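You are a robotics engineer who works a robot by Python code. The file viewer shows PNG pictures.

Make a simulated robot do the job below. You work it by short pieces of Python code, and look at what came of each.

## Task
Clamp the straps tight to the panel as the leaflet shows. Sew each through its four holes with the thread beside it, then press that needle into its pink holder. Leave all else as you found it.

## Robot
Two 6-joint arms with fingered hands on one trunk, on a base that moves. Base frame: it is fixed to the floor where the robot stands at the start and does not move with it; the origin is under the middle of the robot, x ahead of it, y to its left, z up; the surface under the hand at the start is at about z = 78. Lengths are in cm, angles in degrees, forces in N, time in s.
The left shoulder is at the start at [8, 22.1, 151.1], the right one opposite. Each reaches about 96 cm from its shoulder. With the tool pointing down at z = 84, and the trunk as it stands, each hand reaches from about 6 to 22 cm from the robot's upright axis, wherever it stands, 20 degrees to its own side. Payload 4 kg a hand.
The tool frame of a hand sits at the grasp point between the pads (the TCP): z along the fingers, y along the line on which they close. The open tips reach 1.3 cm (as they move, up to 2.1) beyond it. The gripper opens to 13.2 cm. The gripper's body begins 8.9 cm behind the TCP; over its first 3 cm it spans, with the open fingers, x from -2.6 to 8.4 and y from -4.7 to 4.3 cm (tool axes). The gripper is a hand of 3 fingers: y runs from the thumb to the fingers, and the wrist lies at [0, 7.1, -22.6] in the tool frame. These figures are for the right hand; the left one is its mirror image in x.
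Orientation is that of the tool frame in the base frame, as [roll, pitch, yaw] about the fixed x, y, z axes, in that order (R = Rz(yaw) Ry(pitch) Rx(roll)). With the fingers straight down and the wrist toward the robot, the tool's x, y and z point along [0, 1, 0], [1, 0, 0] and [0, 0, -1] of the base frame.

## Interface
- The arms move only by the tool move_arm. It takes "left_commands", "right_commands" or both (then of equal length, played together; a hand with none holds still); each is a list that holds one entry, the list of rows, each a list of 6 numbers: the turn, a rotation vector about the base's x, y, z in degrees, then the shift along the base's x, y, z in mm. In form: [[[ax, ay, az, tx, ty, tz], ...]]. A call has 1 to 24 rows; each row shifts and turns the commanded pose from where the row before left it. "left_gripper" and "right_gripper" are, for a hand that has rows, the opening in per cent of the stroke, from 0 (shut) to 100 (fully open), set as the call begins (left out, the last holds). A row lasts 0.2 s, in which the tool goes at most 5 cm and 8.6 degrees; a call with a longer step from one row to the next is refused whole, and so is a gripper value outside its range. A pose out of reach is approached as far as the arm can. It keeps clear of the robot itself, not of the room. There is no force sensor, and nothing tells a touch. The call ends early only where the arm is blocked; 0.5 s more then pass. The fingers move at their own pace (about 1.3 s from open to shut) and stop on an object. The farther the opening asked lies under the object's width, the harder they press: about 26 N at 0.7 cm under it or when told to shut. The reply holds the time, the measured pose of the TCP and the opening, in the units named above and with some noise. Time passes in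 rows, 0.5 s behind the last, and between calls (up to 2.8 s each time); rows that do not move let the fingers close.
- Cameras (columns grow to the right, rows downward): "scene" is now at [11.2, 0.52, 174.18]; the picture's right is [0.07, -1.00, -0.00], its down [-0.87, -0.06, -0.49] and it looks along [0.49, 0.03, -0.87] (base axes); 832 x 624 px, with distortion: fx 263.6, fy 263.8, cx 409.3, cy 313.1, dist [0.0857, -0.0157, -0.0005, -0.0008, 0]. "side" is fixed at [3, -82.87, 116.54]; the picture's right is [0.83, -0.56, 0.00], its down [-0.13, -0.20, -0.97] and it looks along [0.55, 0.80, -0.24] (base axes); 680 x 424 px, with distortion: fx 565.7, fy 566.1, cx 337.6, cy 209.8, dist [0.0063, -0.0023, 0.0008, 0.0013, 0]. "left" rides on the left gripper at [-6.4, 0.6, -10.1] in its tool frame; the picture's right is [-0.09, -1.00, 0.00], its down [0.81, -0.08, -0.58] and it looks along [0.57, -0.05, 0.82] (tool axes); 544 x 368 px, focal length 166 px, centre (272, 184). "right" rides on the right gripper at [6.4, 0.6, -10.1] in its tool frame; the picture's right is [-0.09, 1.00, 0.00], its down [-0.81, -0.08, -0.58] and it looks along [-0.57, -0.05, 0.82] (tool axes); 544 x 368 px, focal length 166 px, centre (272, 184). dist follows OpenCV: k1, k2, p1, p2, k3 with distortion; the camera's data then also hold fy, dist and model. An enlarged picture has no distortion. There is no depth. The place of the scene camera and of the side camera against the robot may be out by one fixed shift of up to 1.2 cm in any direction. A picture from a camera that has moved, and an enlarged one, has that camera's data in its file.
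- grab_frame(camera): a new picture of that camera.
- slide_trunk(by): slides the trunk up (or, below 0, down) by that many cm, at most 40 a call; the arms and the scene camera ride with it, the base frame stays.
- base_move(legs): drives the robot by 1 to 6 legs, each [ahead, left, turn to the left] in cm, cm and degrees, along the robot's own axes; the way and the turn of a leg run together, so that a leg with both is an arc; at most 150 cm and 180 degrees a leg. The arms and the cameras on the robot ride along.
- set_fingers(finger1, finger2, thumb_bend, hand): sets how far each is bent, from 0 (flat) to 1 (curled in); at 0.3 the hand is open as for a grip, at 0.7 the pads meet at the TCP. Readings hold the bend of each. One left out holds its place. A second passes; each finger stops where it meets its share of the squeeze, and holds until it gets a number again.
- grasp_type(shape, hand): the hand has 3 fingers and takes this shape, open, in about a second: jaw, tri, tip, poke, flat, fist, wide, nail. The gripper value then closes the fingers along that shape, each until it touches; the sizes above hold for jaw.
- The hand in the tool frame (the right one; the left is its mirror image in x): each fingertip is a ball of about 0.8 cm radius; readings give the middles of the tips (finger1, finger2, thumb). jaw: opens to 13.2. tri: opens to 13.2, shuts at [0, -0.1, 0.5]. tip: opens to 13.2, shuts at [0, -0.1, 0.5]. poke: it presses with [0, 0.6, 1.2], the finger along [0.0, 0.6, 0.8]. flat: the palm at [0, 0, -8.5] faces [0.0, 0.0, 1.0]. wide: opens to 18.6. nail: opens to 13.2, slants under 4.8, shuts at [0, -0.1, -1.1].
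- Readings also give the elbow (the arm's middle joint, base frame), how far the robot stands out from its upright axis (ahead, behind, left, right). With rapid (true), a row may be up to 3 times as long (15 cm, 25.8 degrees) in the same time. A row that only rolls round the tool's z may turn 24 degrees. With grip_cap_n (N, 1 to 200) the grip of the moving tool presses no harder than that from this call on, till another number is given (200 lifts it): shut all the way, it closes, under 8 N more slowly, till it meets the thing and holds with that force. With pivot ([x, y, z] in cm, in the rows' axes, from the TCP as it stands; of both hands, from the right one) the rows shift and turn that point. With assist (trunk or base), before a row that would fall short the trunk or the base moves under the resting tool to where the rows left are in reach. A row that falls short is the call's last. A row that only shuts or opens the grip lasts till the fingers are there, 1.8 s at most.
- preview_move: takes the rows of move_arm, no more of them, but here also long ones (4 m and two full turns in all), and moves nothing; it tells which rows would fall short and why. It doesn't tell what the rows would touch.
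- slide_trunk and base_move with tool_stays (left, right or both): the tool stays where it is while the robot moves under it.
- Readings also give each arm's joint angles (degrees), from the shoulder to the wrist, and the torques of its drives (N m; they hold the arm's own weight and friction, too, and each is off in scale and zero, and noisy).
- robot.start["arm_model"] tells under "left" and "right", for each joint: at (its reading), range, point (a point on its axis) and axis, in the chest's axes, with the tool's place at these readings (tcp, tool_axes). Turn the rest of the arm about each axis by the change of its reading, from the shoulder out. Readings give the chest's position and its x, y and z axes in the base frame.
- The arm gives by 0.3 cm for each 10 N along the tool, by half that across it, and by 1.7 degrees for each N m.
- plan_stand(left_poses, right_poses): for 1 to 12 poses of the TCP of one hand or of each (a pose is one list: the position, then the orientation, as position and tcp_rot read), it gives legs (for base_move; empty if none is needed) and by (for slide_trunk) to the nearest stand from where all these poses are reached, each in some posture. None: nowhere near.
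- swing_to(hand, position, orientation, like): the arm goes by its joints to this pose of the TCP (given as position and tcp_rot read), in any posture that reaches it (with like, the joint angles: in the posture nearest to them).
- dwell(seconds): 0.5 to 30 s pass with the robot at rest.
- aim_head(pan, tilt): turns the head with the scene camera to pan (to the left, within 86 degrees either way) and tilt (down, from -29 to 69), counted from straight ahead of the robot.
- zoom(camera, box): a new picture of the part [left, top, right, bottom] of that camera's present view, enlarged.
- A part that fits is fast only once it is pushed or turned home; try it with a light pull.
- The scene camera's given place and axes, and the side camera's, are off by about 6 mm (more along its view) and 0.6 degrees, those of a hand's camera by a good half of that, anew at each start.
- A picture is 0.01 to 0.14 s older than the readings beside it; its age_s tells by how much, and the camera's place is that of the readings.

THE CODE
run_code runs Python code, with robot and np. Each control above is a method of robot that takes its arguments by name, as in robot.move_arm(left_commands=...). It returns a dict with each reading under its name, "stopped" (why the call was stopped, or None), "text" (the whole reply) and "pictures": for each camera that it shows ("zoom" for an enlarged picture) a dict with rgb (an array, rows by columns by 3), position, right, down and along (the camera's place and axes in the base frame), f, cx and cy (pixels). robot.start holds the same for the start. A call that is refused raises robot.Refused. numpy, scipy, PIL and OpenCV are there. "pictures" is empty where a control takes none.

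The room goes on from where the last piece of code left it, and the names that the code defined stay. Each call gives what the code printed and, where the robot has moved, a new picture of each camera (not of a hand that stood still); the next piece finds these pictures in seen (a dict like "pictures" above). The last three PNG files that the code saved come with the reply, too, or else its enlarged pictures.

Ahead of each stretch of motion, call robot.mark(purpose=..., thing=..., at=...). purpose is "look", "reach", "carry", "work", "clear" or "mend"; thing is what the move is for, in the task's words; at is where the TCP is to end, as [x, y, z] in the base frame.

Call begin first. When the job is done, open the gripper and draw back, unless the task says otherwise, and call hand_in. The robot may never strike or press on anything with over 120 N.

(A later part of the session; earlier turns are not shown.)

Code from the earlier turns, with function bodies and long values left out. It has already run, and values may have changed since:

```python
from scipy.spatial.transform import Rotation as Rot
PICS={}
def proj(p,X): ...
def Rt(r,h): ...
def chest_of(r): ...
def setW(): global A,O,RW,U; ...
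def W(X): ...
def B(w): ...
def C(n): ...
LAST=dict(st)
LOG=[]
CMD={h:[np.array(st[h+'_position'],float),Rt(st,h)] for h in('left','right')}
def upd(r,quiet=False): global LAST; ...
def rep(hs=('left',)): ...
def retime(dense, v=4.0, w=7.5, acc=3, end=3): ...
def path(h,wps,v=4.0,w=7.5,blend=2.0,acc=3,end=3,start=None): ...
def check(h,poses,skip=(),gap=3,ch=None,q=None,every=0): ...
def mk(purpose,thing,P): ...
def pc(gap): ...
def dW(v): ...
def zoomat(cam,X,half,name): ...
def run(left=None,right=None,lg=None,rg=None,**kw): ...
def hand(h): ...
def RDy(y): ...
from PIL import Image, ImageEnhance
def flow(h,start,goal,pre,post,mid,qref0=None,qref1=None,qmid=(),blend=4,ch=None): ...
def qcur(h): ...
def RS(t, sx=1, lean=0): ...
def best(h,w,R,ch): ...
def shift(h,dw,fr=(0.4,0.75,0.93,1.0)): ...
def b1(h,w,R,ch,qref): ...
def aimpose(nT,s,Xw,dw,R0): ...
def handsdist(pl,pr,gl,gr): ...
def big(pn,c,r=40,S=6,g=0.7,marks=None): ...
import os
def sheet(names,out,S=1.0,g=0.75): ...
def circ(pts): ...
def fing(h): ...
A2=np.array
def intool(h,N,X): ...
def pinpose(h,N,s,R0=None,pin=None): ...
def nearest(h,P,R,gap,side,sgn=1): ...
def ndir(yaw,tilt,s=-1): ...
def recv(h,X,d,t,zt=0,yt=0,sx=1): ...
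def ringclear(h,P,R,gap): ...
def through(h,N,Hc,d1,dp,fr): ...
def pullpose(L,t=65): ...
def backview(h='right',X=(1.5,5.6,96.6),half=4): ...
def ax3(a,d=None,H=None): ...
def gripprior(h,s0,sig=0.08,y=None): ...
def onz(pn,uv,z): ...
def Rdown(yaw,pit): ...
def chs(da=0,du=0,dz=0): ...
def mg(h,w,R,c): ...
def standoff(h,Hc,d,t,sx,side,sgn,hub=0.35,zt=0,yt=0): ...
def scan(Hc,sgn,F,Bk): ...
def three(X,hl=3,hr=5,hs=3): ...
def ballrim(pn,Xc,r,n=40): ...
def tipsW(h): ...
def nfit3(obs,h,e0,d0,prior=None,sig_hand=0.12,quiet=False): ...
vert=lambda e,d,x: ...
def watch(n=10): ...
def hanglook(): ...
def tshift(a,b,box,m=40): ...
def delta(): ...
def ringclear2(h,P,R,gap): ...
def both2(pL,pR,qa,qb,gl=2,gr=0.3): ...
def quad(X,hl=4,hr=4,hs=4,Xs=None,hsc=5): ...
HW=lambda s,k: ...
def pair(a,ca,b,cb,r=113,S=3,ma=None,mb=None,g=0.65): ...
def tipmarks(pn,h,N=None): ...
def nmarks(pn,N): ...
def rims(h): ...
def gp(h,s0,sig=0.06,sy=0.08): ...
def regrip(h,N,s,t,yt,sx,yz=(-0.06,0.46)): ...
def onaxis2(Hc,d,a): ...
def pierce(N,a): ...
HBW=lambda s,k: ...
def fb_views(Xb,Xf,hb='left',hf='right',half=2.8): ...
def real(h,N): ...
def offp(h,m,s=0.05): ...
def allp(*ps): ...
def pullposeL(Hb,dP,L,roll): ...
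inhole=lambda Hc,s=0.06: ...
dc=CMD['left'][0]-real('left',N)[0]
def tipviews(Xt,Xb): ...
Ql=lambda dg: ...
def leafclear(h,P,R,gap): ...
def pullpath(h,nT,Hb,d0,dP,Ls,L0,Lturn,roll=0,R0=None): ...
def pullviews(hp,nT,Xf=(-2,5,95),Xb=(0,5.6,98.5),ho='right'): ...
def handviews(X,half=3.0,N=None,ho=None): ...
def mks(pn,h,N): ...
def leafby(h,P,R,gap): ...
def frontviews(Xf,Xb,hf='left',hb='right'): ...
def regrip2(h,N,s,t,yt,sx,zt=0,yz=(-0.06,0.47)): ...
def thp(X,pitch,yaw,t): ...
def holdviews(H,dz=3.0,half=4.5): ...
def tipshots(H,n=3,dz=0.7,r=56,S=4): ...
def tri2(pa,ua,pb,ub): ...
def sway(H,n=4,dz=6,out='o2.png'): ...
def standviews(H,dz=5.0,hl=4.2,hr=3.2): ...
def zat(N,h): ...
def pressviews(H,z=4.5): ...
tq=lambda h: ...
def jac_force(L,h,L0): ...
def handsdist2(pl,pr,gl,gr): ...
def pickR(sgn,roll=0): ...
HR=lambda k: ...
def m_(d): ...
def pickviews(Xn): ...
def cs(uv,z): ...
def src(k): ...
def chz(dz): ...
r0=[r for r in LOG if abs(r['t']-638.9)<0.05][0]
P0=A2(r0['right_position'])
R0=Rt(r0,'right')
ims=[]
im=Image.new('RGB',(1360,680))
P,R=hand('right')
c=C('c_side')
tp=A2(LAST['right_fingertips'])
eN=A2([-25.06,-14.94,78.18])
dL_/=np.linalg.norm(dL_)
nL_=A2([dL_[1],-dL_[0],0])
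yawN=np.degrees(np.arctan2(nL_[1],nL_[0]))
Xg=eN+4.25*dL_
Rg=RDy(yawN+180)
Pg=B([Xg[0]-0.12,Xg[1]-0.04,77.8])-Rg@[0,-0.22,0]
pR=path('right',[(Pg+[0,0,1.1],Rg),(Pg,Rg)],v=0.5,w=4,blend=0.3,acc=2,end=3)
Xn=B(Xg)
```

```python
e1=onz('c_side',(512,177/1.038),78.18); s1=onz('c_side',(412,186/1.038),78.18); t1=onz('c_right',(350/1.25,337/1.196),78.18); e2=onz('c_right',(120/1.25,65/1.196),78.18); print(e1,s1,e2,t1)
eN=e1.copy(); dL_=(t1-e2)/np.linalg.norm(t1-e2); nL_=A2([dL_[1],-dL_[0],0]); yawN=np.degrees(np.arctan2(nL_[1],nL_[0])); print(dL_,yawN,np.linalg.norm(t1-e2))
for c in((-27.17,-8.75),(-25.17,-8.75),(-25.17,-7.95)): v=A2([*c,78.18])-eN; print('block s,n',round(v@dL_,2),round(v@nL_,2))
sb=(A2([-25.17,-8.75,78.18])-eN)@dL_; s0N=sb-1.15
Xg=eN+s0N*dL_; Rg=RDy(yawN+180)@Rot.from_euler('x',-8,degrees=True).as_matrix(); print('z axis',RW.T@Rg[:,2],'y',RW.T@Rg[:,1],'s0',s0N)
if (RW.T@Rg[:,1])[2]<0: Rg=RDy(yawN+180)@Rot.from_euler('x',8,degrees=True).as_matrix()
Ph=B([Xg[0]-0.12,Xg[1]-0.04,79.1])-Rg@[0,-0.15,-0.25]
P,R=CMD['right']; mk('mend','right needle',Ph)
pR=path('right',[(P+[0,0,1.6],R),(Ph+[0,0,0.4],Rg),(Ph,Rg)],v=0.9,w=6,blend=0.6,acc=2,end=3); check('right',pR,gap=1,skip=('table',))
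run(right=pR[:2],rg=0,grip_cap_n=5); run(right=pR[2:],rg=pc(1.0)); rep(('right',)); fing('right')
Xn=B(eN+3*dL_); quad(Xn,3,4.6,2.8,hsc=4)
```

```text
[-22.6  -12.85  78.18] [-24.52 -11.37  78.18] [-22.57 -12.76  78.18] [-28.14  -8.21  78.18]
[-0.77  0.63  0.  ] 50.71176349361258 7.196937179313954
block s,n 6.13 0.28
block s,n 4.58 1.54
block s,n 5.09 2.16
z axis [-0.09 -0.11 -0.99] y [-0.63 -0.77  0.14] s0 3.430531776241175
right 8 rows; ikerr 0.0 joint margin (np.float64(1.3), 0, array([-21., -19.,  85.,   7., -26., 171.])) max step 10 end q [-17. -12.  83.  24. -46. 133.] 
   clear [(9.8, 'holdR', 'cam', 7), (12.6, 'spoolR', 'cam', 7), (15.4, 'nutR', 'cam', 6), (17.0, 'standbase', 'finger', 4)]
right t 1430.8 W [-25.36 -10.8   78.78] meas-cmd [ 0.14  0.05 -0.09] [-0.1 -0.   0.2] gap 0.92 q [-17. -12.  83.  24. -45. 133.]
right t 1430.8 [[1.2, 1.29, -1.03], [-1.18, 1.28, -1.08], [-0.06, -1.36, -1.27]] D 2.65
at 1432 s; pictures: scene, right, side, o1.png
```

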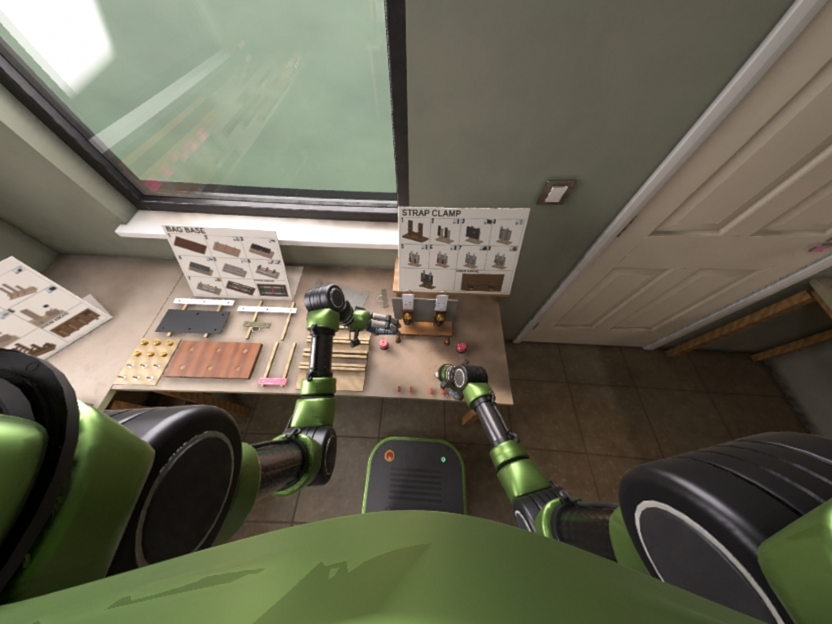

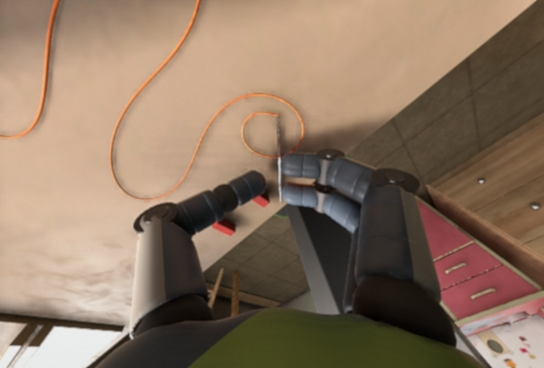

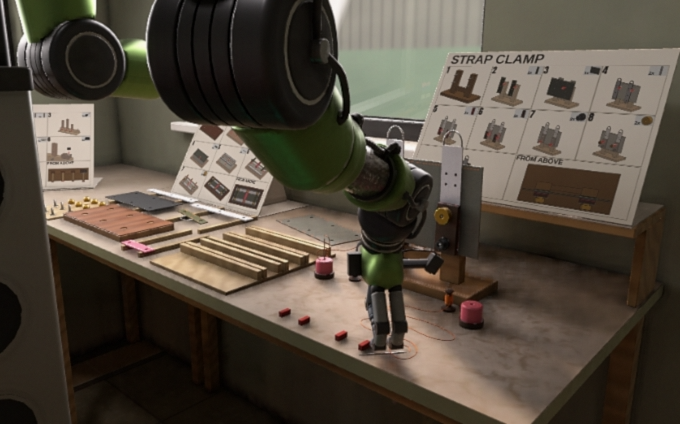

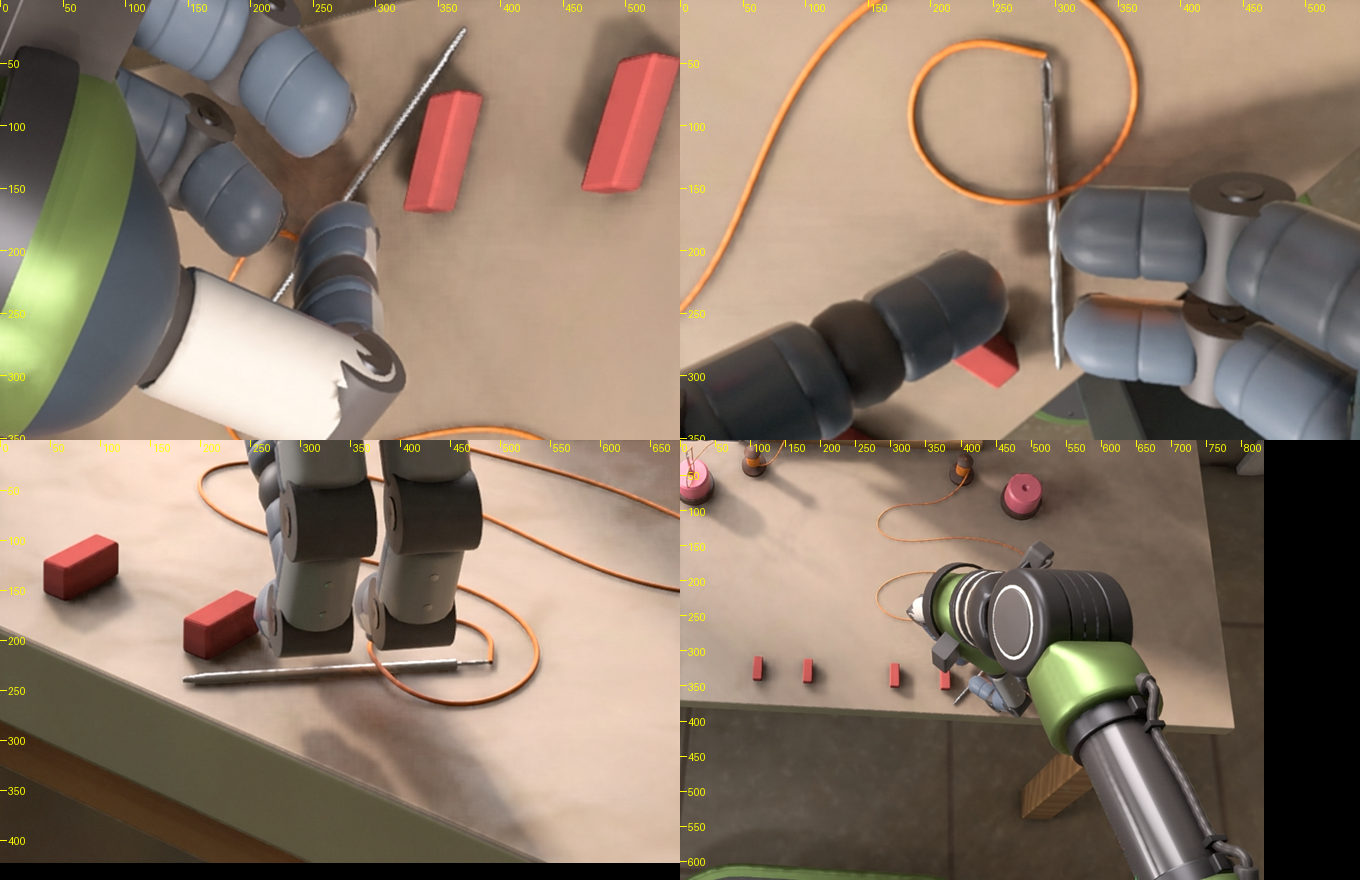

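```python
def same(pn,X,half,box,cam):
    a=np.asarray(PICS[pn]['rgb']).astype(float); zoomat(cam,X,half,'t_'); os.remove('t_.png'); b=np.asarray(PICS['t_']['rgb']).astype(float)
    from scipy.ndimage import gaussian_filter as gf
    d=np.abs(gf((a/a.mean()-b/b.mean()).mean(2),1.5))[box[1]:box[3],box[0]:box[2]]; return round(float(d.max()),2)
chg=same('v_right',Xn,4.6,(270,30,320,300),'right'); print('change',chg)
e1,t1=onz('v_side',(493,222),78.18),onz('v_side',(184,241),78.18); e2,t2=onz('v_right',(293,45.6),78.18),onz('v_right',(303,294.5),78.18); print(e1,t1,e2,t2)
dL_=(t2-e2)/np.linalg.norm(t2-e2); eN=e2; nL_=A2([dL_[1],-dL_[0],0]); yawN=np.degrees(np.arctan2(nL_[1],nL_[0])); sx_=(onz('v_right',(297.6,157),78.4)-eN)@dL_; print(dL_,yawN,'thread crosses at',sx_)
for c in((-27.17,-8.75),(-25.17,-8.75)): v=A2([*c,78.18])-eN; print('block s,n',round(v@dL_,2),round(v@nL_,2))
assert chg<0.2
s0N=min(4.8,max(4.3,sx_+2.15)); Xg=eN+s0N*dL_; Rg=RDy(yawN+180)@Rot.from_euler('x',8,degrees=True).as_matrix()
if (RW.T@Rg[:,1])[2]<0: Rg=RDy(yawN+180)@Rot.from_euler('x',-8,degrees=True).as_matrix()
dc=CMD['right'][0]-hand('right')[0]; print('dc',RW.T@dc,'s0',s0N)
Pg=B(Xg)-Rg@[0,-0.35,-0.25]+dc; Pg[2]=77.8
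mk('mend','right needle',Pg)
pR=path('right',[(Pg+[0,0,0.9],Rg),(Pg,Rg)],v=0.5,w=4,blend=0.3,acc=2,end=3)
run(right=pR,rg=pc(0.55)); rep(('right',)); fing('right')
Xn=B(Xg); zoomat('right',Xn,4.4,'a_right'); zoomat('left',Xn,2.2,'a_left')
run(right=shift('right',-0.17*nL_*-1+[0,0,-0.15],(0.5,1,1,1)),rg=0,grip_cap_n=6); rep(('right',)); fing('right')
zoomat('right',Xn,4.4,'b_right'); zoomat('left',Xn,2.2,'b_left')
P,R=CMD['right']; run(right=[(P+[0,0,z],R) for z in(0.3,0.7,1.1,1.4)],rg=0,grip_cap_n=6); fing('right')
zoomat('left',Xn,2.6,'c_left'); zoomat('side',Xn+[0,0,1],2.6,'c_side'); [os.remove(n+'.png') for n in('a_left','b_left','c_left','a_right','c_side','b_right')]
sheet(['a_right','a_left','b_right','b_left','c_side','c_left'],'o1.png')
```

```text
change 1.41
[-22.92 -13.86  78.18] [-28.44  -9.16  78.18] [-22.87 -13.62  78.18] [-28.28  -8.94  78.18]
[-0.76  0.65  0.  ] 49.15987966095864 thread crosses at 2.5281721104120387
block s,n 6.43 0.87
block s,n 4.92 2.18
Traceback (most recent call last):
  File "code682", line 9, in <module>
    assert chg<0.2
           ^^^^^^^
AssertionError
at 1435 s; pictures: 3439_zoom.png
```

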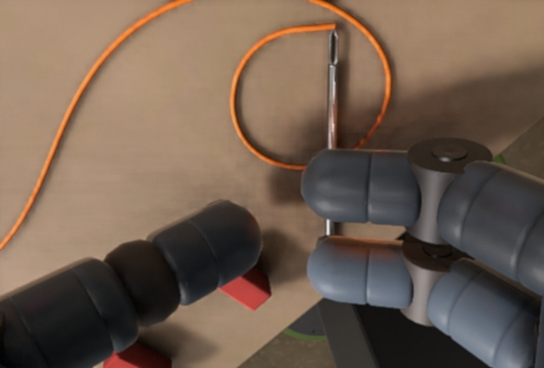

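```python
Xn=B([-26.3,-12,78.2]); zoomat('side',Xn,2.8,'a_side'); os.remove('a_side.png')
r=robot.dwell(seconds=1.0); upd(r)
print('change',same('a_side',Xn,2.8,(150,170,560,300),'side'))
quad(Xn,3,4.6,2.8,hsc=4)
```

```text
change 1.05
at 1441 s; pictures: scene, side, o1.png
```

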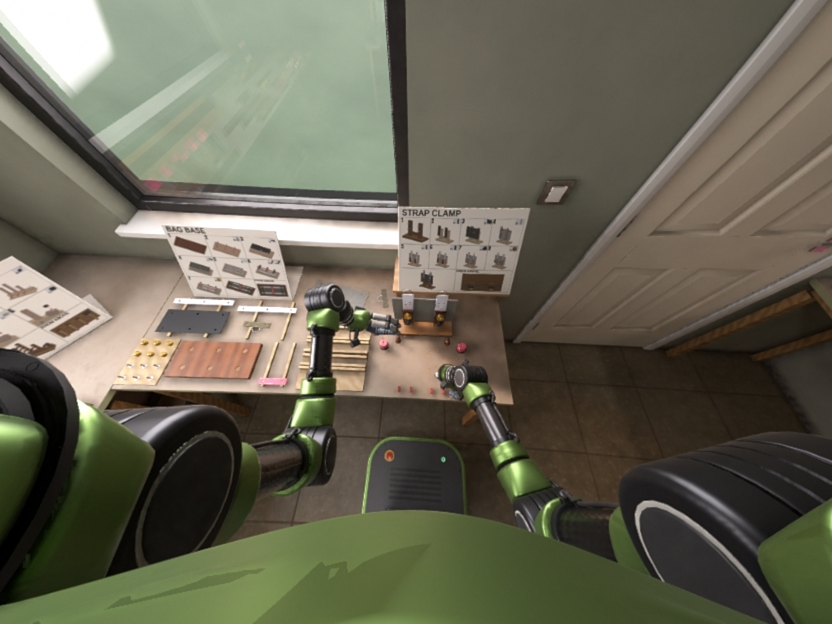

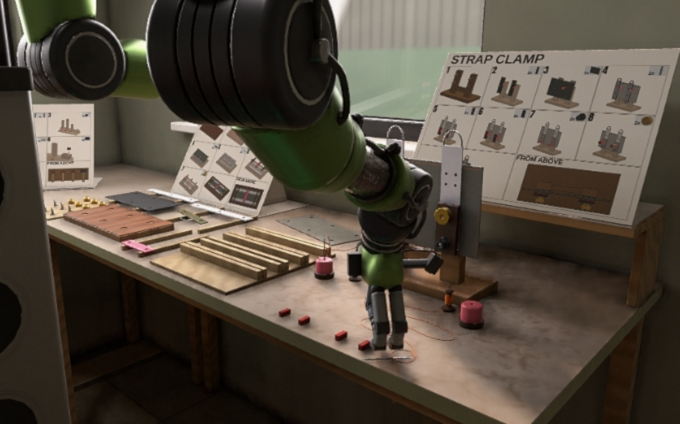

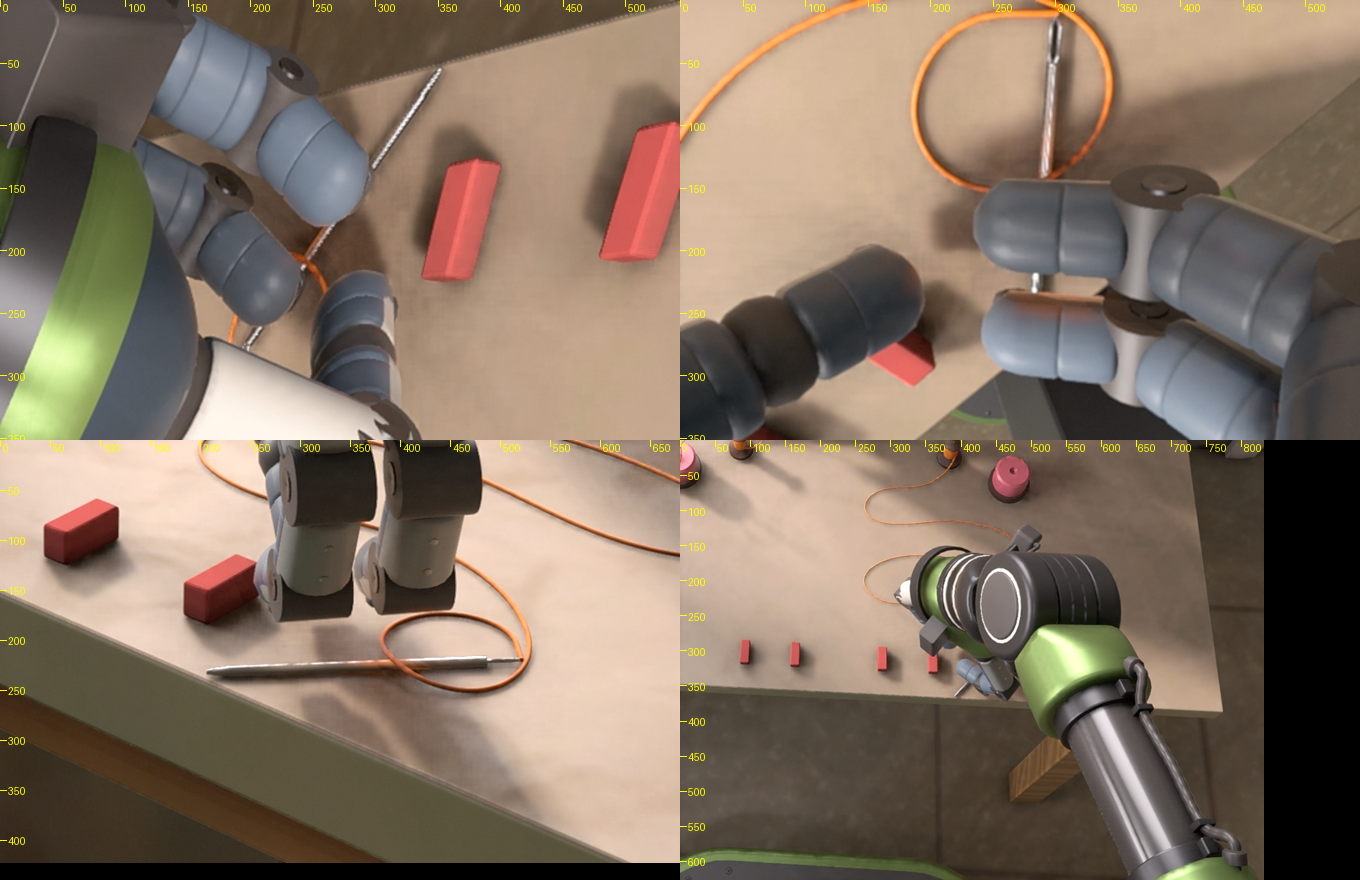

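```python
zoomat('side',Xn,2.8,'t_'); os.remove('t_.png')
def vshift(pa,pb,x0,x1,y0,y1,rg=range(-25,45)):
    a=np.asarray(PICS[pa]['rgb']).astype(float).mean(2); b=np.asarray(PICS[pb]['rgb']).astype(float).mean(2); ga=np.diff(a,axis=0); gb=np.diff(b,axis=0)
    sc=[(ga[y0:y1,x0:x1]*gb[y0+k:y1+k,x0:x1]).sum() for k in rg]; return list(rg)[int(np.argmax(sc))]
k1=vshift('v_side','t_',300,370,214,238); k2=vshift('v_side','t_',430,470,212,232); print('shift px',k1,k2)
if abs(k1-k2)>6: k2=k1
e1,t1=onz('v_side',(523+0.8*k2,219+k2),78.18),onz('v_side',(207+0.8*k1,232+k1),78.18); off=A2([0.1,0.23,0]); eN=e1+off; dL_=(t1-e1)/np.linalg.norm(t1-e1); nL_=A2([dL_[1],-dL_[0],0]); yawN=np.degrees(np.arctan2(nL_[1],nL_[0])); print(eN,t1+off,yawN)
s0N=4.65; Xg=eN+s0N*dL_; Rg=RDy(yawN+180)@Rot.from_euler('x',8,degrees=True).as_matrix()
if (RW.T@Rg[:,1])[2]<0: Rg=RDy(yawN+180)@Rot.from_euler('x',-8,degrees=True).as_matrix()
dc=CMD['right'][0]-hand('right')[0]; print('dc',RW.T@dc,'Xg',Xg)
Pg=B(Xg)-Rg@[0,-0.35,-0.25]+dc; Pg[2]=77.8
mk('mend','right needle',Pg)
pR=path('right',[(Pg+[0,0,1.0],Rg),(Pg,Rg)],v=1.1,w=4,blend=0.3,acc=2,end=3)
run(right=pR,rg=pc(1.0)); rep(('right',)); fing('right')
Xn=B(Xg); zoomat('right',Xn,4.4,'a_right'); zoomat('left',Xn,2.2,'a_left')
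run(right=shift('right',0.17*nL_+[0,0,-0.15],(0.5,1,1,1)),rg=0,grip_cap_n=6); rep(('right',)); fing('right')
zoomat('right',Xn,4.4,'b_right'); zoomat('left',Xn,2.2,'b_left'); zoomat('side',Xn,2.6,'b_side')
[os.remove(n+'.png') for n in('a_left','b_left','a_right','b_side','b_right')]
sheet(['a_right','a_left','b_right','b_left','b_side','t_'],'o1.png')
```

```text
shift px 4 5
[-23.76 -15.22  78.18] [-29.03 -10.27  78.18] 46.770772325095756
dc [-0.15 -0.    0.07] Xg [-27.15 -12.04  78.18]
right t 1445.6 W [-27.37 -12.19  77.85] meas-cmd [0.18 0.13 0.05] [0.1 0.1 0. ] gap 0.97 q [-16. -15.  83.  24. -42. 135.]
right t 1445.6 [[1.2, 1.29, -1.03], [-1.18, 1.28, -1.08], [-0.03, -1.33, -1.28]] D 2.62
right t 1447.3 W [-27.31 -12.07  77.77] meas-cmd [0.12 0.12 0.12] [-0.   0.1  0. ] gap 0.01 q [-16. -15.  83.  24. -42. 135.]
right t 1447.3 [[1.17, 0.52, -1.12], [-1.18, 0.62, -1.06], [-0.02, -0.53, -1.27]] D 1.10
at 1447 s; pictures: scene, right, side, o1.png
```

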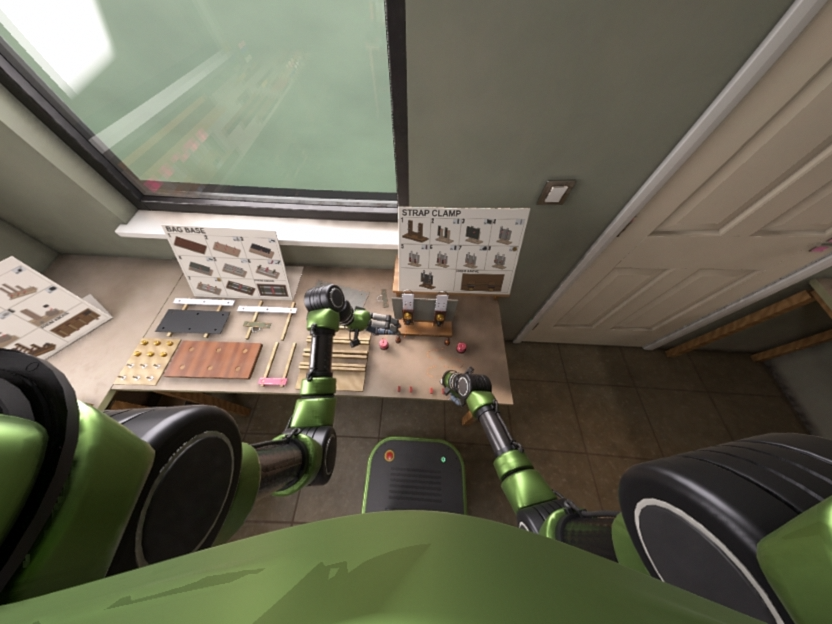

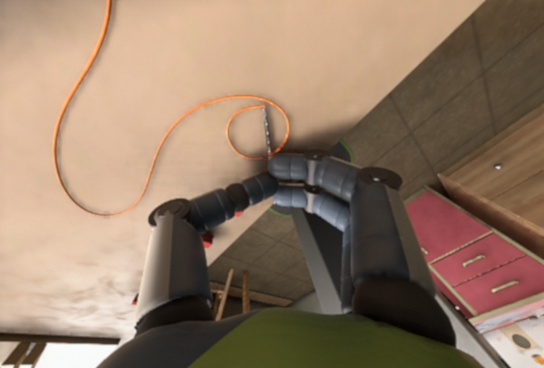

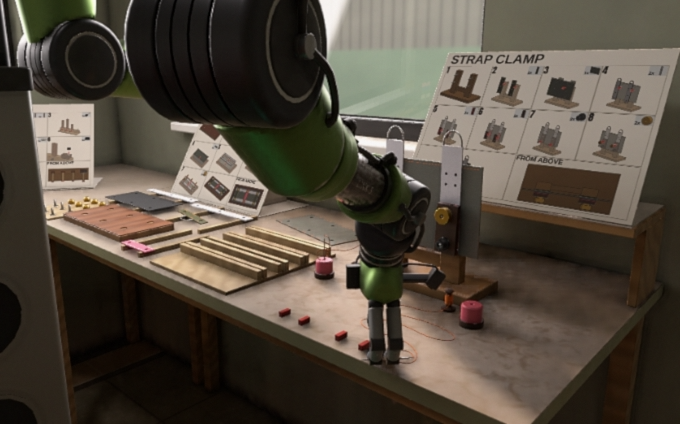

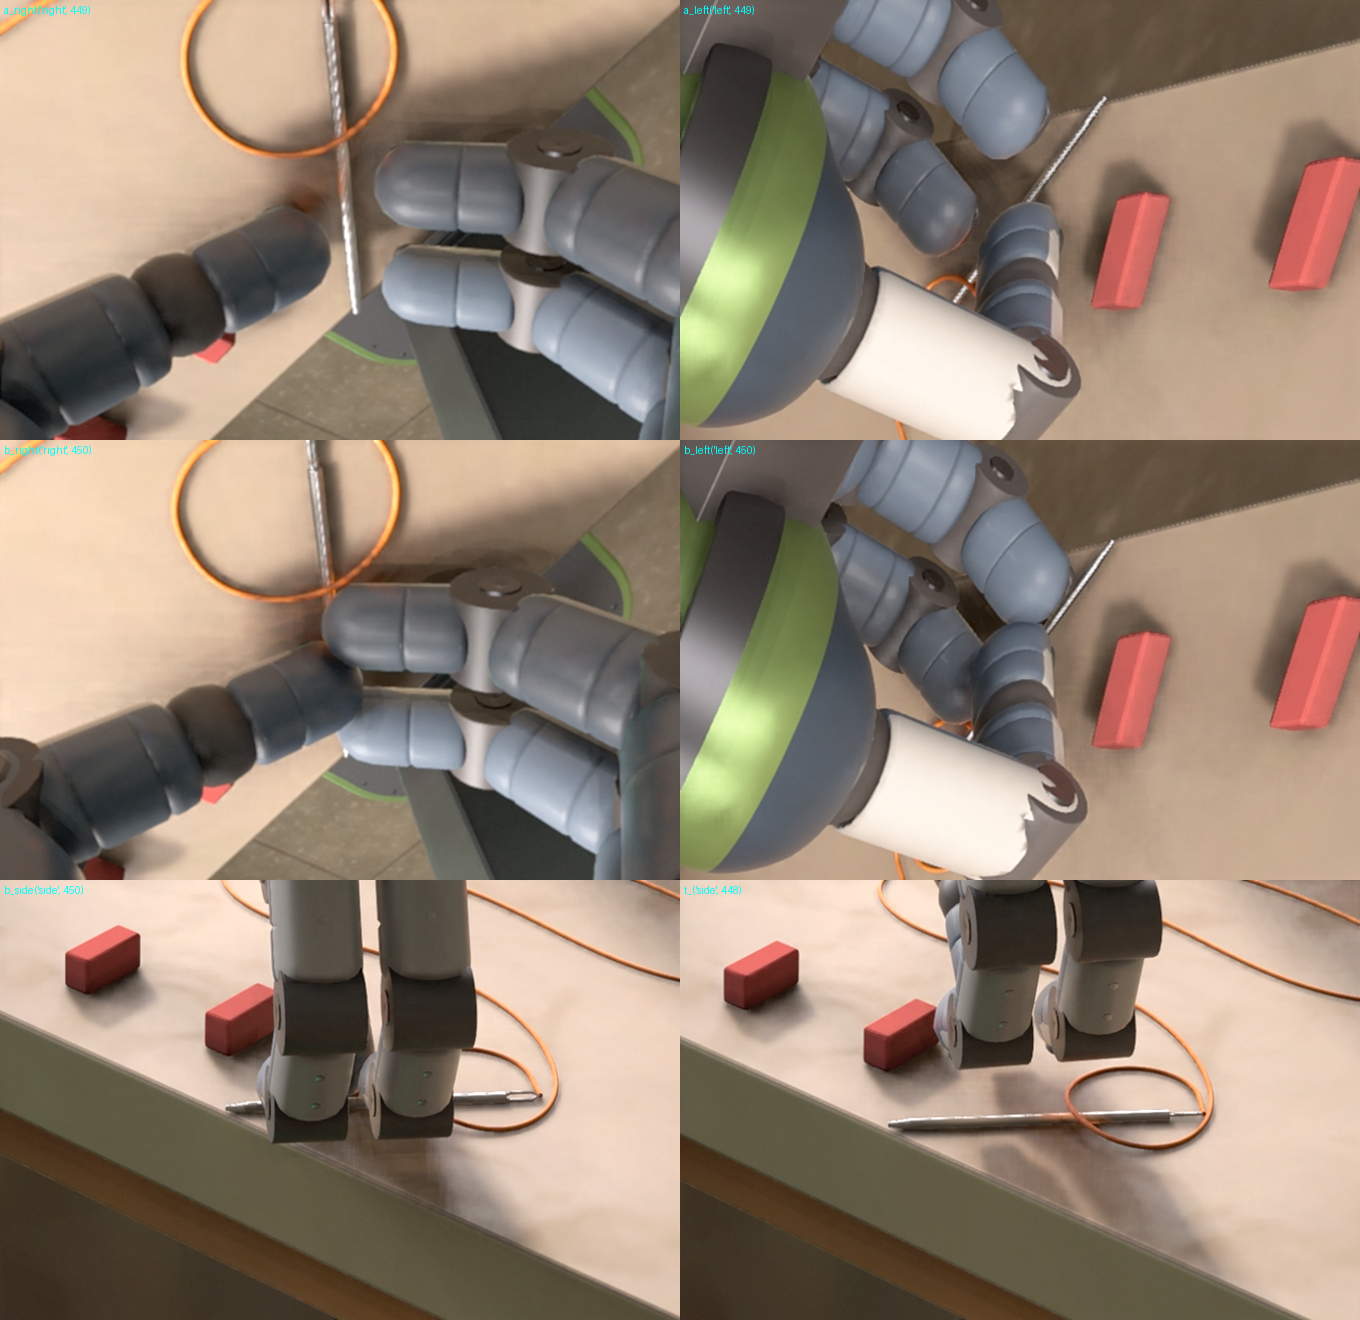

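```python
P,R=CMD['right']; mk('mend','right needle',P+dW([1.2,-0.4,1.2]))
run(right=[(P+dW(v),R) for v in([0.1,-0.05,0.08],[0.35,-0.15,0.16],[0.7,-0.3,0.22],[1.0,-0.4,0.26],[1.1,-0.45,0.28])],rg=0,grip_cap_n=6); rep(('right',)); fing('right')
Xn=Xn+dW([0.6,-0.3,0.3]); zoomat('right',Xn,4.4,'a_right'); zoomat('left',Xn,2.4,'a_left'); zoomat('side',Xn,2.6,'a_side')
P,R=CMD['right']; run(right=[(P+[0,0,z],R) for z in(0.2,0.5,0.8,1.0)],rg=0,grip_cap_n=6); fing('right')
zoomat('right',Xn+[0,0,1],4.4,'b_right'); zoomat('left',Xn,2.4,'b_left'); zoomat('side',Xn,2.6,'b_side')
[os.remove(n+'.png') for n in('a_left','b_left','a_right','b_side','b_right','a_side')]
sheet(['a_right','b_right','a_left','b_left','a_side','b_side'],'o1.png')
```

```text
right t 1448.6 W [-26.38 -12.54  77.96] meas-cmd [-0.04  0.11  0.03] [-0.   0.3  0. ] gap 0.01 q [-15. -14.  82.  24. -43. 134.]
right t 1448.6 [[1.16, 0.56, -1.07], [-1.17, 0.56, -1.12], [-0.02, -0.53, -1.27]] D 1.09
right t 1449.8 [[1.16, 0.56, -1.07], [-1.17, 0.56, -1.12], [-0.02, -0.53, -1.27]] D 1.09
at 1450 s; pictures: scene, right, side, o1.png
```

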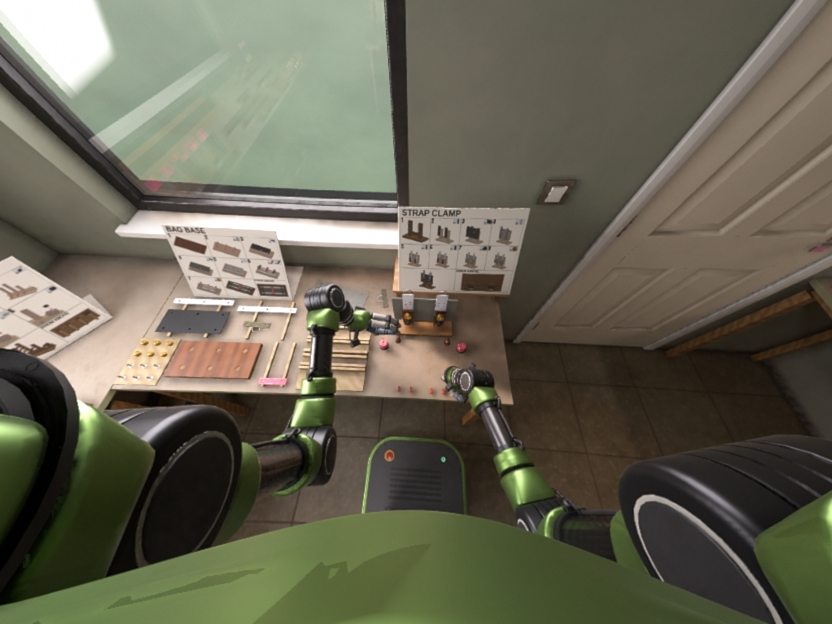

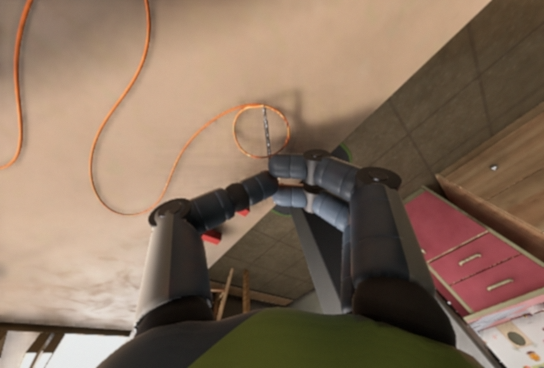

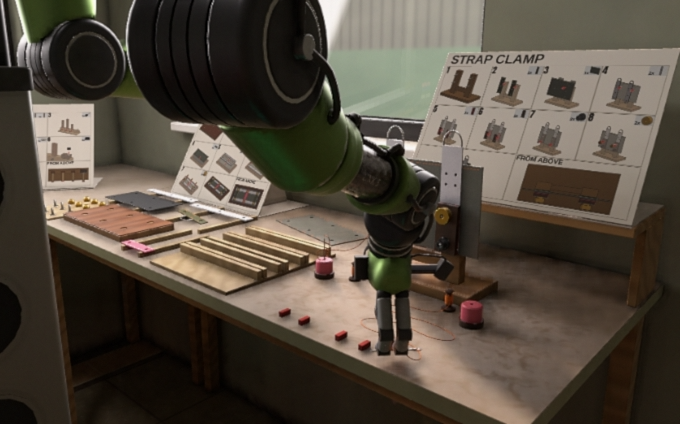

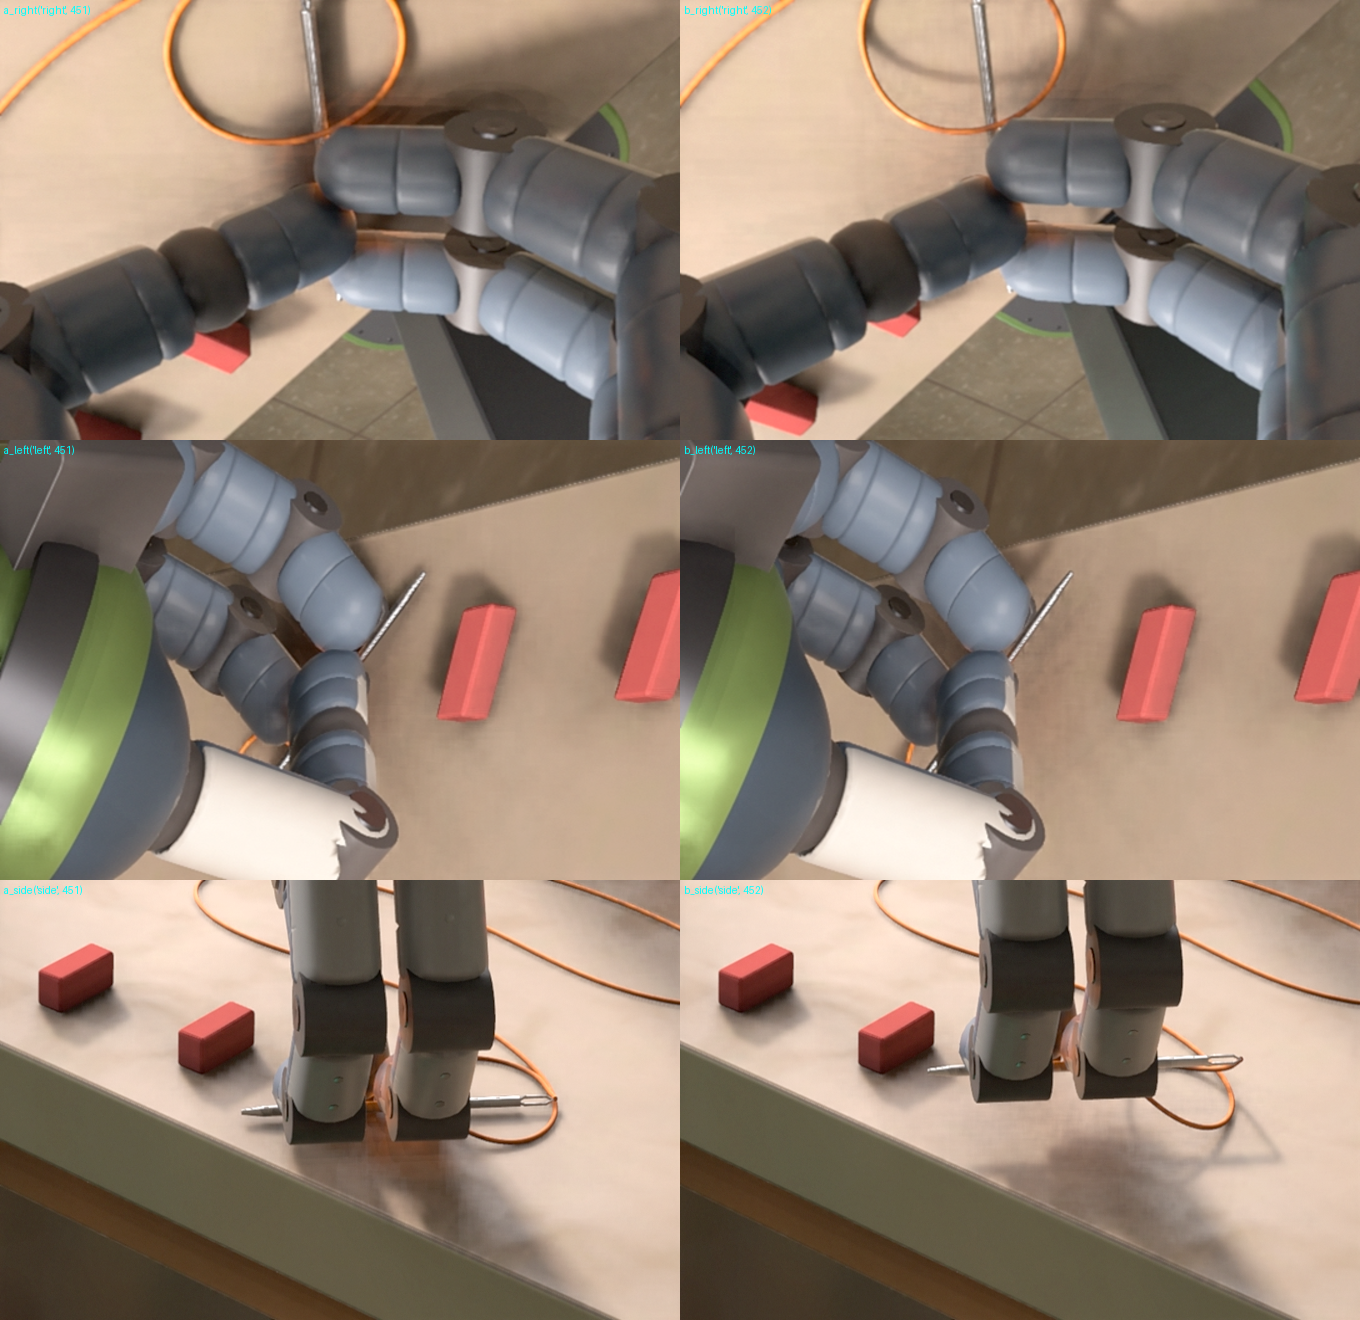

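```python
ch=chest_of(LAST); EH=A2([-17.5,-4.0,105.5])
RRh=RS(-52,1); PRh=B(EH+[-4.65,0,0])-RRh@[0,-0.2,-0.3]
RLh=RS(60,-1); PLh=B(EH+[-1.22,0,0])-RLh@[0,-0.07,0.45]
print(b1('right',W(PRh),RRh,ch,qcur('right')),best('left',W(PLh),RLh,ch))
P,R=CMD['right']; R1=Rot.from_rotvec(dW([0,1,0])*np.radians(42)).as_matrix()@RS(-28,1); P1=B([-23.5,-8.5,95]); print('x axis',RW.T@R1[:,0])
pR=path('right',[(P+[0,0,3.5],R),(P1,R1)],v=1.6,w=6,blend=2.5,acc=3,end=4); check('right',pR,gap=0.2,every=4)
PLw=PLh-RLh[:,2]*8.0
dL=flow('left',tuple(CMD['left']),(PLw,RLh),-CMD['left'][1][:,2]*1.0,-RLh[:,2]*1.0,[B([-17.5,10,108])],qref1=[1,13,90,-19,-92,88],blend=2)
pL=retime(dL,3.0,8.0); check('left',pL,gap=1.6,every=5)
print(len(pL),len(pR),min(handsdist(pL[min(i,len(pL)-1)],pR[min(i,len(pR)-1)],1.6,0.2) for i in range(max(len(pL),len(pR)))))
mk('carry','right needle',P1)
run(right=pR,rg=0,grip_cap_n=6); rep(('right',)); fing('right')
Xn=hand('right')[0]; quad(Xn+[0,0,-1],6,6,6,Xs=Xn+[0,0,-5],hsc=6)
```

```text
(17, [8, -10, 100, 92, -98, 91]) [(29, [-5, -4, 90, 100, -86, 85]), (29, [-5, -4, 90, -80, 86, -95])]
x axis [ 0.74 -0.   -0.67]
   0 [-26.3 -12.6  79.4] [-14. -15.  86.  23. -46. 135.] [(-0.0, 'table', 'tip'), (11.0, 'holdR', 'cam')]
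   4 [-25.8 -11.9  84.8] [ -7. -14.  94.  35. -63. 126.] [(5.4, 'table', 'tip'), (13.1, 'holdR', 'cam')]
   8 [-24.7 -10.3  89.6] [  2.  -5.  88.  52. -87. 118.] [(9.7, 'table', 'tip'), (13.0, 'nutR', 'cam')]
   12 [-23.7  -8.8  94.1] [   5.    5.   74.   67. -103.  117.] [(10.1, 'nutR', 'cam'), (10.4, 'pan', 'cam')]
right 15 rows; ikerr 0.0 joint margin (np.float64(9.5), 14, array([   5.,    7.,   71.,   69., -106.,  117.])) max step 7 end q [   5.    7.   71.   69. -106.  117.] 
   clear [(-0.0, 'table', 'tip', 0), (9.5, 'nutR', 'cam', 14), (9.7, 'pan', 'cam', 14), (9.9, 'redR', 'cam', 14)]
   0 [-14.8  10.2 104.8] [   7.    1.  103.   23. -103.  -94.] [(11.9, 'sL', 'tip'), (13.1, 'pan', 'tip')]
   5 [-16.   10.4 106.3] [  13.   -8.  107.   37. -103.  -64.] [(12.5, 'sL', 'tip'), (14.0, 'pan', 'tip')]
   10 [-17.2   9.7 107.8] [  14.  -15.  112.   53. -104.  -26.] [(13.7, 'sL', 'tip'), (15.2, 'pan', 'tip')]
   15 [-17.9   8.2 108.8] [  11.  -17.  115.   69. -103.   16.] [(14.5, 'sL', 'tip'), (16.4, 'pan', 'tip')]
   20 [-18.3   6.4 109.6] [   9.  -13.  112.   84. -100.   57.] [(14.6, 'sL', 'tip'), (16.9, 'pan', 'tip')]
   25 [-18.7   4.5 110.2] [  8.  -6. 101.  99. -98.  91.] [(13.6, 'sL', 'cam'), (17.1, 'pan', 'tip')]
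left 28 rows; ikerr 0.0 joint margin (np.float64(10.8), 10, array([  14.,  -15.,  112.,   53., -104.,  -26.])) max step 9 end q [  7.  -5.  97. 100. -96.  94.] 
   clear [(11.9, 'sL', 'tip', 0), (13.1, 'pan', 'tip', 0), (13.6, 'gL', 'tip', 0)]
28 15 (np.float64(11.5), 'fing', 'thumb')
right t 1453.4 W [-23.29  -8.45  94.94] meas-cmd [ 0.21  0.05 -0.06] [0.2 0.  0.2] gap 0.01 q [   5.    7.   72.   70. -106.  117.]
right t 1453.4 [[1.16, 0.56, -1.07], [-1.17, 0.56, -1.12], [-0.02, -0.53, -1.27]] D 1.09
at 1455 s; pictures: scene, right, side, o1.png
```

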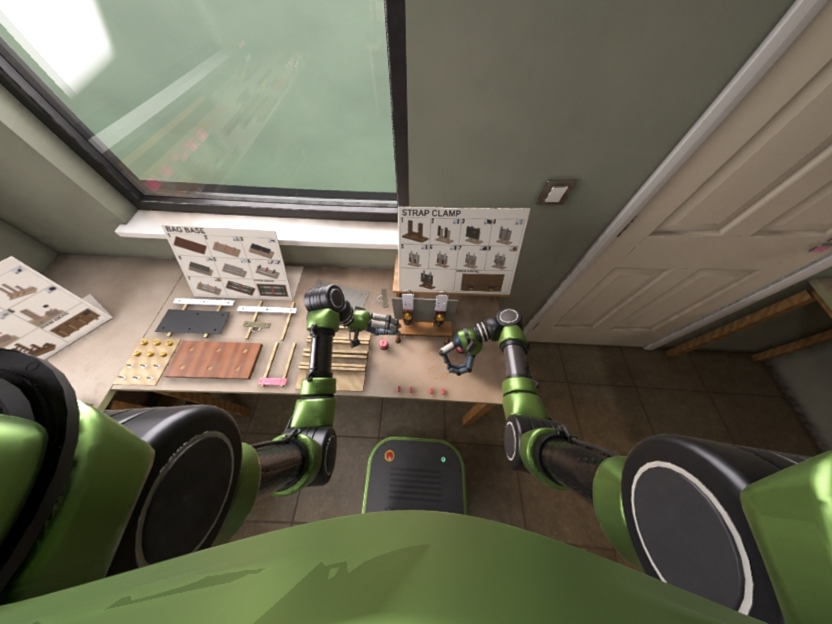

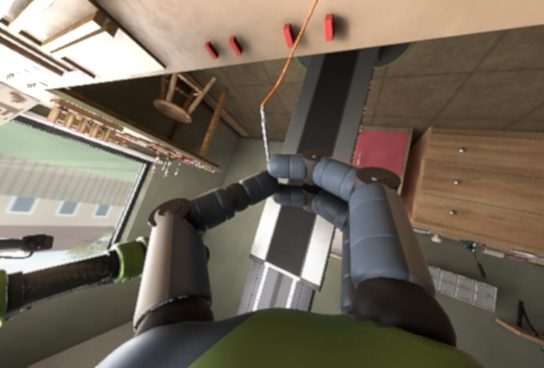

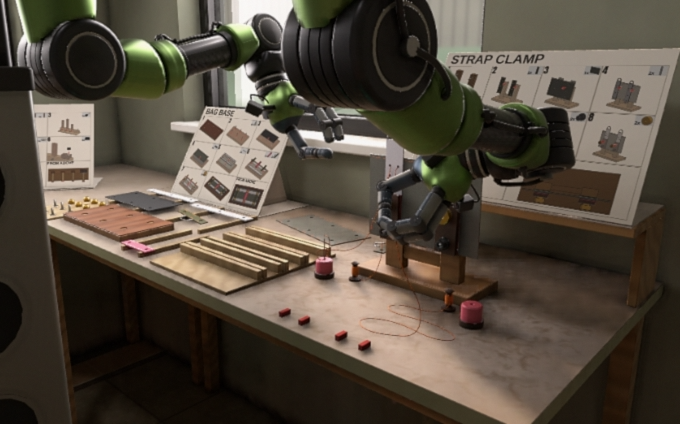

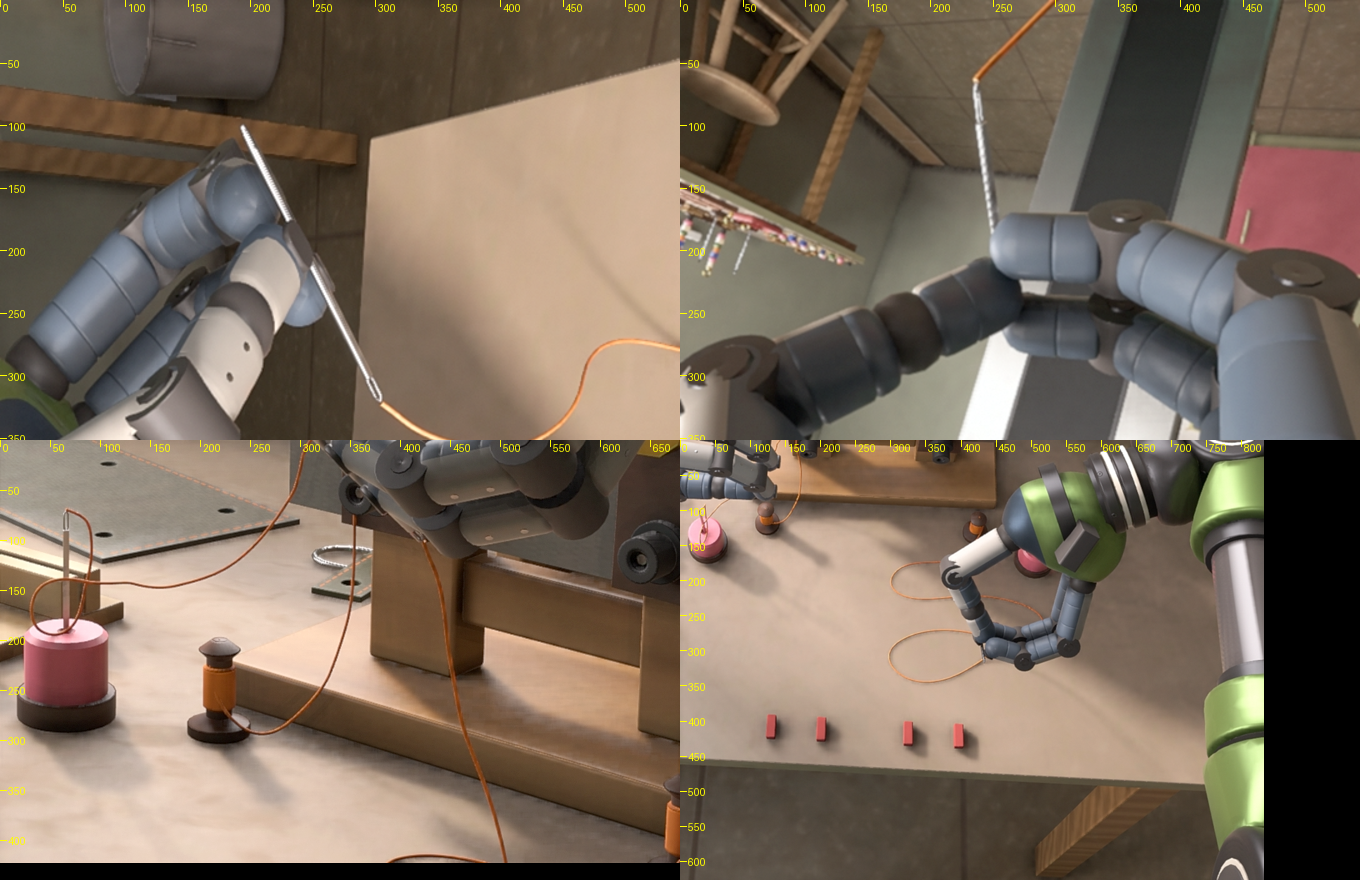

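```python
P,R=hand('right'); e0=P+R@[4.65,-0.3,-0.3]; d0=-R[:,0]
obs=[('v_left','tip',(194,101),1.5),('v_left','eye',(305,322),1.5),('v_left','on',(228,170)),('v_right','eye',(237,65),1.5),('v_right','on',(250,180)),('v_side','eye',(423,101),2)]
N=nfit3(obs,['right'],e0,d0); nR=dict(N['T']['right'])
PRh,RRh=aimpose(nR,0,EH,A2([-1,0,0.]),RS(-52,1))
RLh=RS(60,-1); PLh=B(EH+[-1.22,0,0])-RLh@[0,-0.07,0.45]; PLw=PLh-RLh[:,2]*2.2
dL=flow('left',tuple(CMD['left']),(PLw,RLh),-CMD['left'][1][:,2]*1.0,-RLh[:,2]*3.5,[B([-17.5,9,108.5])],qref1=[1,-5,97,100,-96,94],blend=2)
pL=retime(dL,2.5,8.0,end=5); qL=check('left',pL,gap=1.6)
pR=path('right',[(PRh,RRh)],v=1.3,w=4,acc=3,end=5); qR=check('right',pR,gap=0.2)
both2(pL,pR,qcur('left'),qcur('right'),1.6,0.2)
mk('carry','right needle',PRh)
run(left=pL,right=pR,lg=pc(1.6),rg=0,grip_cap_n=6); rep(('left','right')); fing('right')
P,R=hand('right'); N={'e':P+R@nR['eT'],'d':R@nR['dT'],'off':{}}
Xh=N['e']+2*N['d']; quad(Xh,4,4,4,hsc=3); pair('v_left',(272,184),'v_right',(272,184),ma=nmarks('v_left',N),mb=nmarks('v_right',N))
```

```text
eye [-19.49  -8.49  92.27] tip [-25.03  -8.35  96.86] dir [-0.77, 0.02, 0.637] 
  offs L [-0.   -0.03 -0.  ] R [0.01 0.02 0.01] side [-0.  0. -0.] scene [0. 0. 0.] 
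  res [-0.   0.4 -0.4 -0.3 -0.3 -0.2  0.   0.1 -0.1  0. ]
   right tool: s at thumb 4.61 (from tip 2.59) y,z there [-0.29 -0.3 ] dir [-0.999, -0.002, 0.048] sd [0.04 0.05 0.14]
left 30 rows; ikerr 0.0 joint margin (np.float64(11.2), 8, array([  12.,  -13.,  111.,   47., -104.,  -41.])) max step 8 end q [ -2.  -5.  92. 100. -89.  87.] 
   clear [(9.5, 'sL', 'cam', 29), (13.0, 'pan', 'tip', 0), (13.5, 'gL', 'tip', 0), (16.4, 'sR', 'tip', 24)]
right 15 rows; ikerr 0.0 joint margin (np.float64(9.6), 0, array([   5.,    7.,   72.,   70., -105.,  116.])) max step 3 end q [   8.   -8.   98.   92. -100.   92.] 
   clear [(9.6, 'nutR', 'cam', 0), (9.7, 'pan', 'cam', 0), (10.0, 'redR', 'cam', 0), (10.4, 'sR', 'cam', 2)]
arms (np.float64(1.2), 'tip', 'tip') [14.7, 14.7, 14.4, 14.0, 13.6, 13.2, 12.9, 12.7, 12.0, 11.2, 10.3, 9.5, 8.7, 7.9, 7.2, 6.6, 6.1, 5.7, 5.5, 5.2, 4.9, 4.6, 4.2, 4.0, 3.7, 3.4, 2.9, 2.0, 1.4, 1.2] 
 hands [14.9, 14.8, 14.4, 14.0, 13.6, 13.3, 13.0, 12.7, 12.1, 11.5, 10.6, 9.7, 8.9, 8.1, 7.5, 7.1, 6.6, 6.3, 5.9, 5.5, 5.1, 4.8, 4.5, 4.2, 3.9, 3.7, 3.0, 1.9, 1.3, 1.1]
left t 1461.8 W [-18.69  -1.88 106.86] meas-cmd [ 0.03 -0.21  0.1 ] [-0.3  0.1  0. ] gap 1.61 q [ -2.  -5.  93. 100. -88.  88.]
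right t 1461.8 W [-22.    -3.88 105.09] meas-cmd [0.12 0.05 0.  ] [-0.   0.3 -0. ] gap 0.01 q [   8.   -8.   99.   92. -100.   92.]
right t 1461.8 [[1.16, 0.56, -1.07], [-1.17, 0.56, -1.12], [-0.02, -0.53, -1.27]] D 1.09
at 1462 s; pictures: scene, right, left, side, o1.png, o2.png
```

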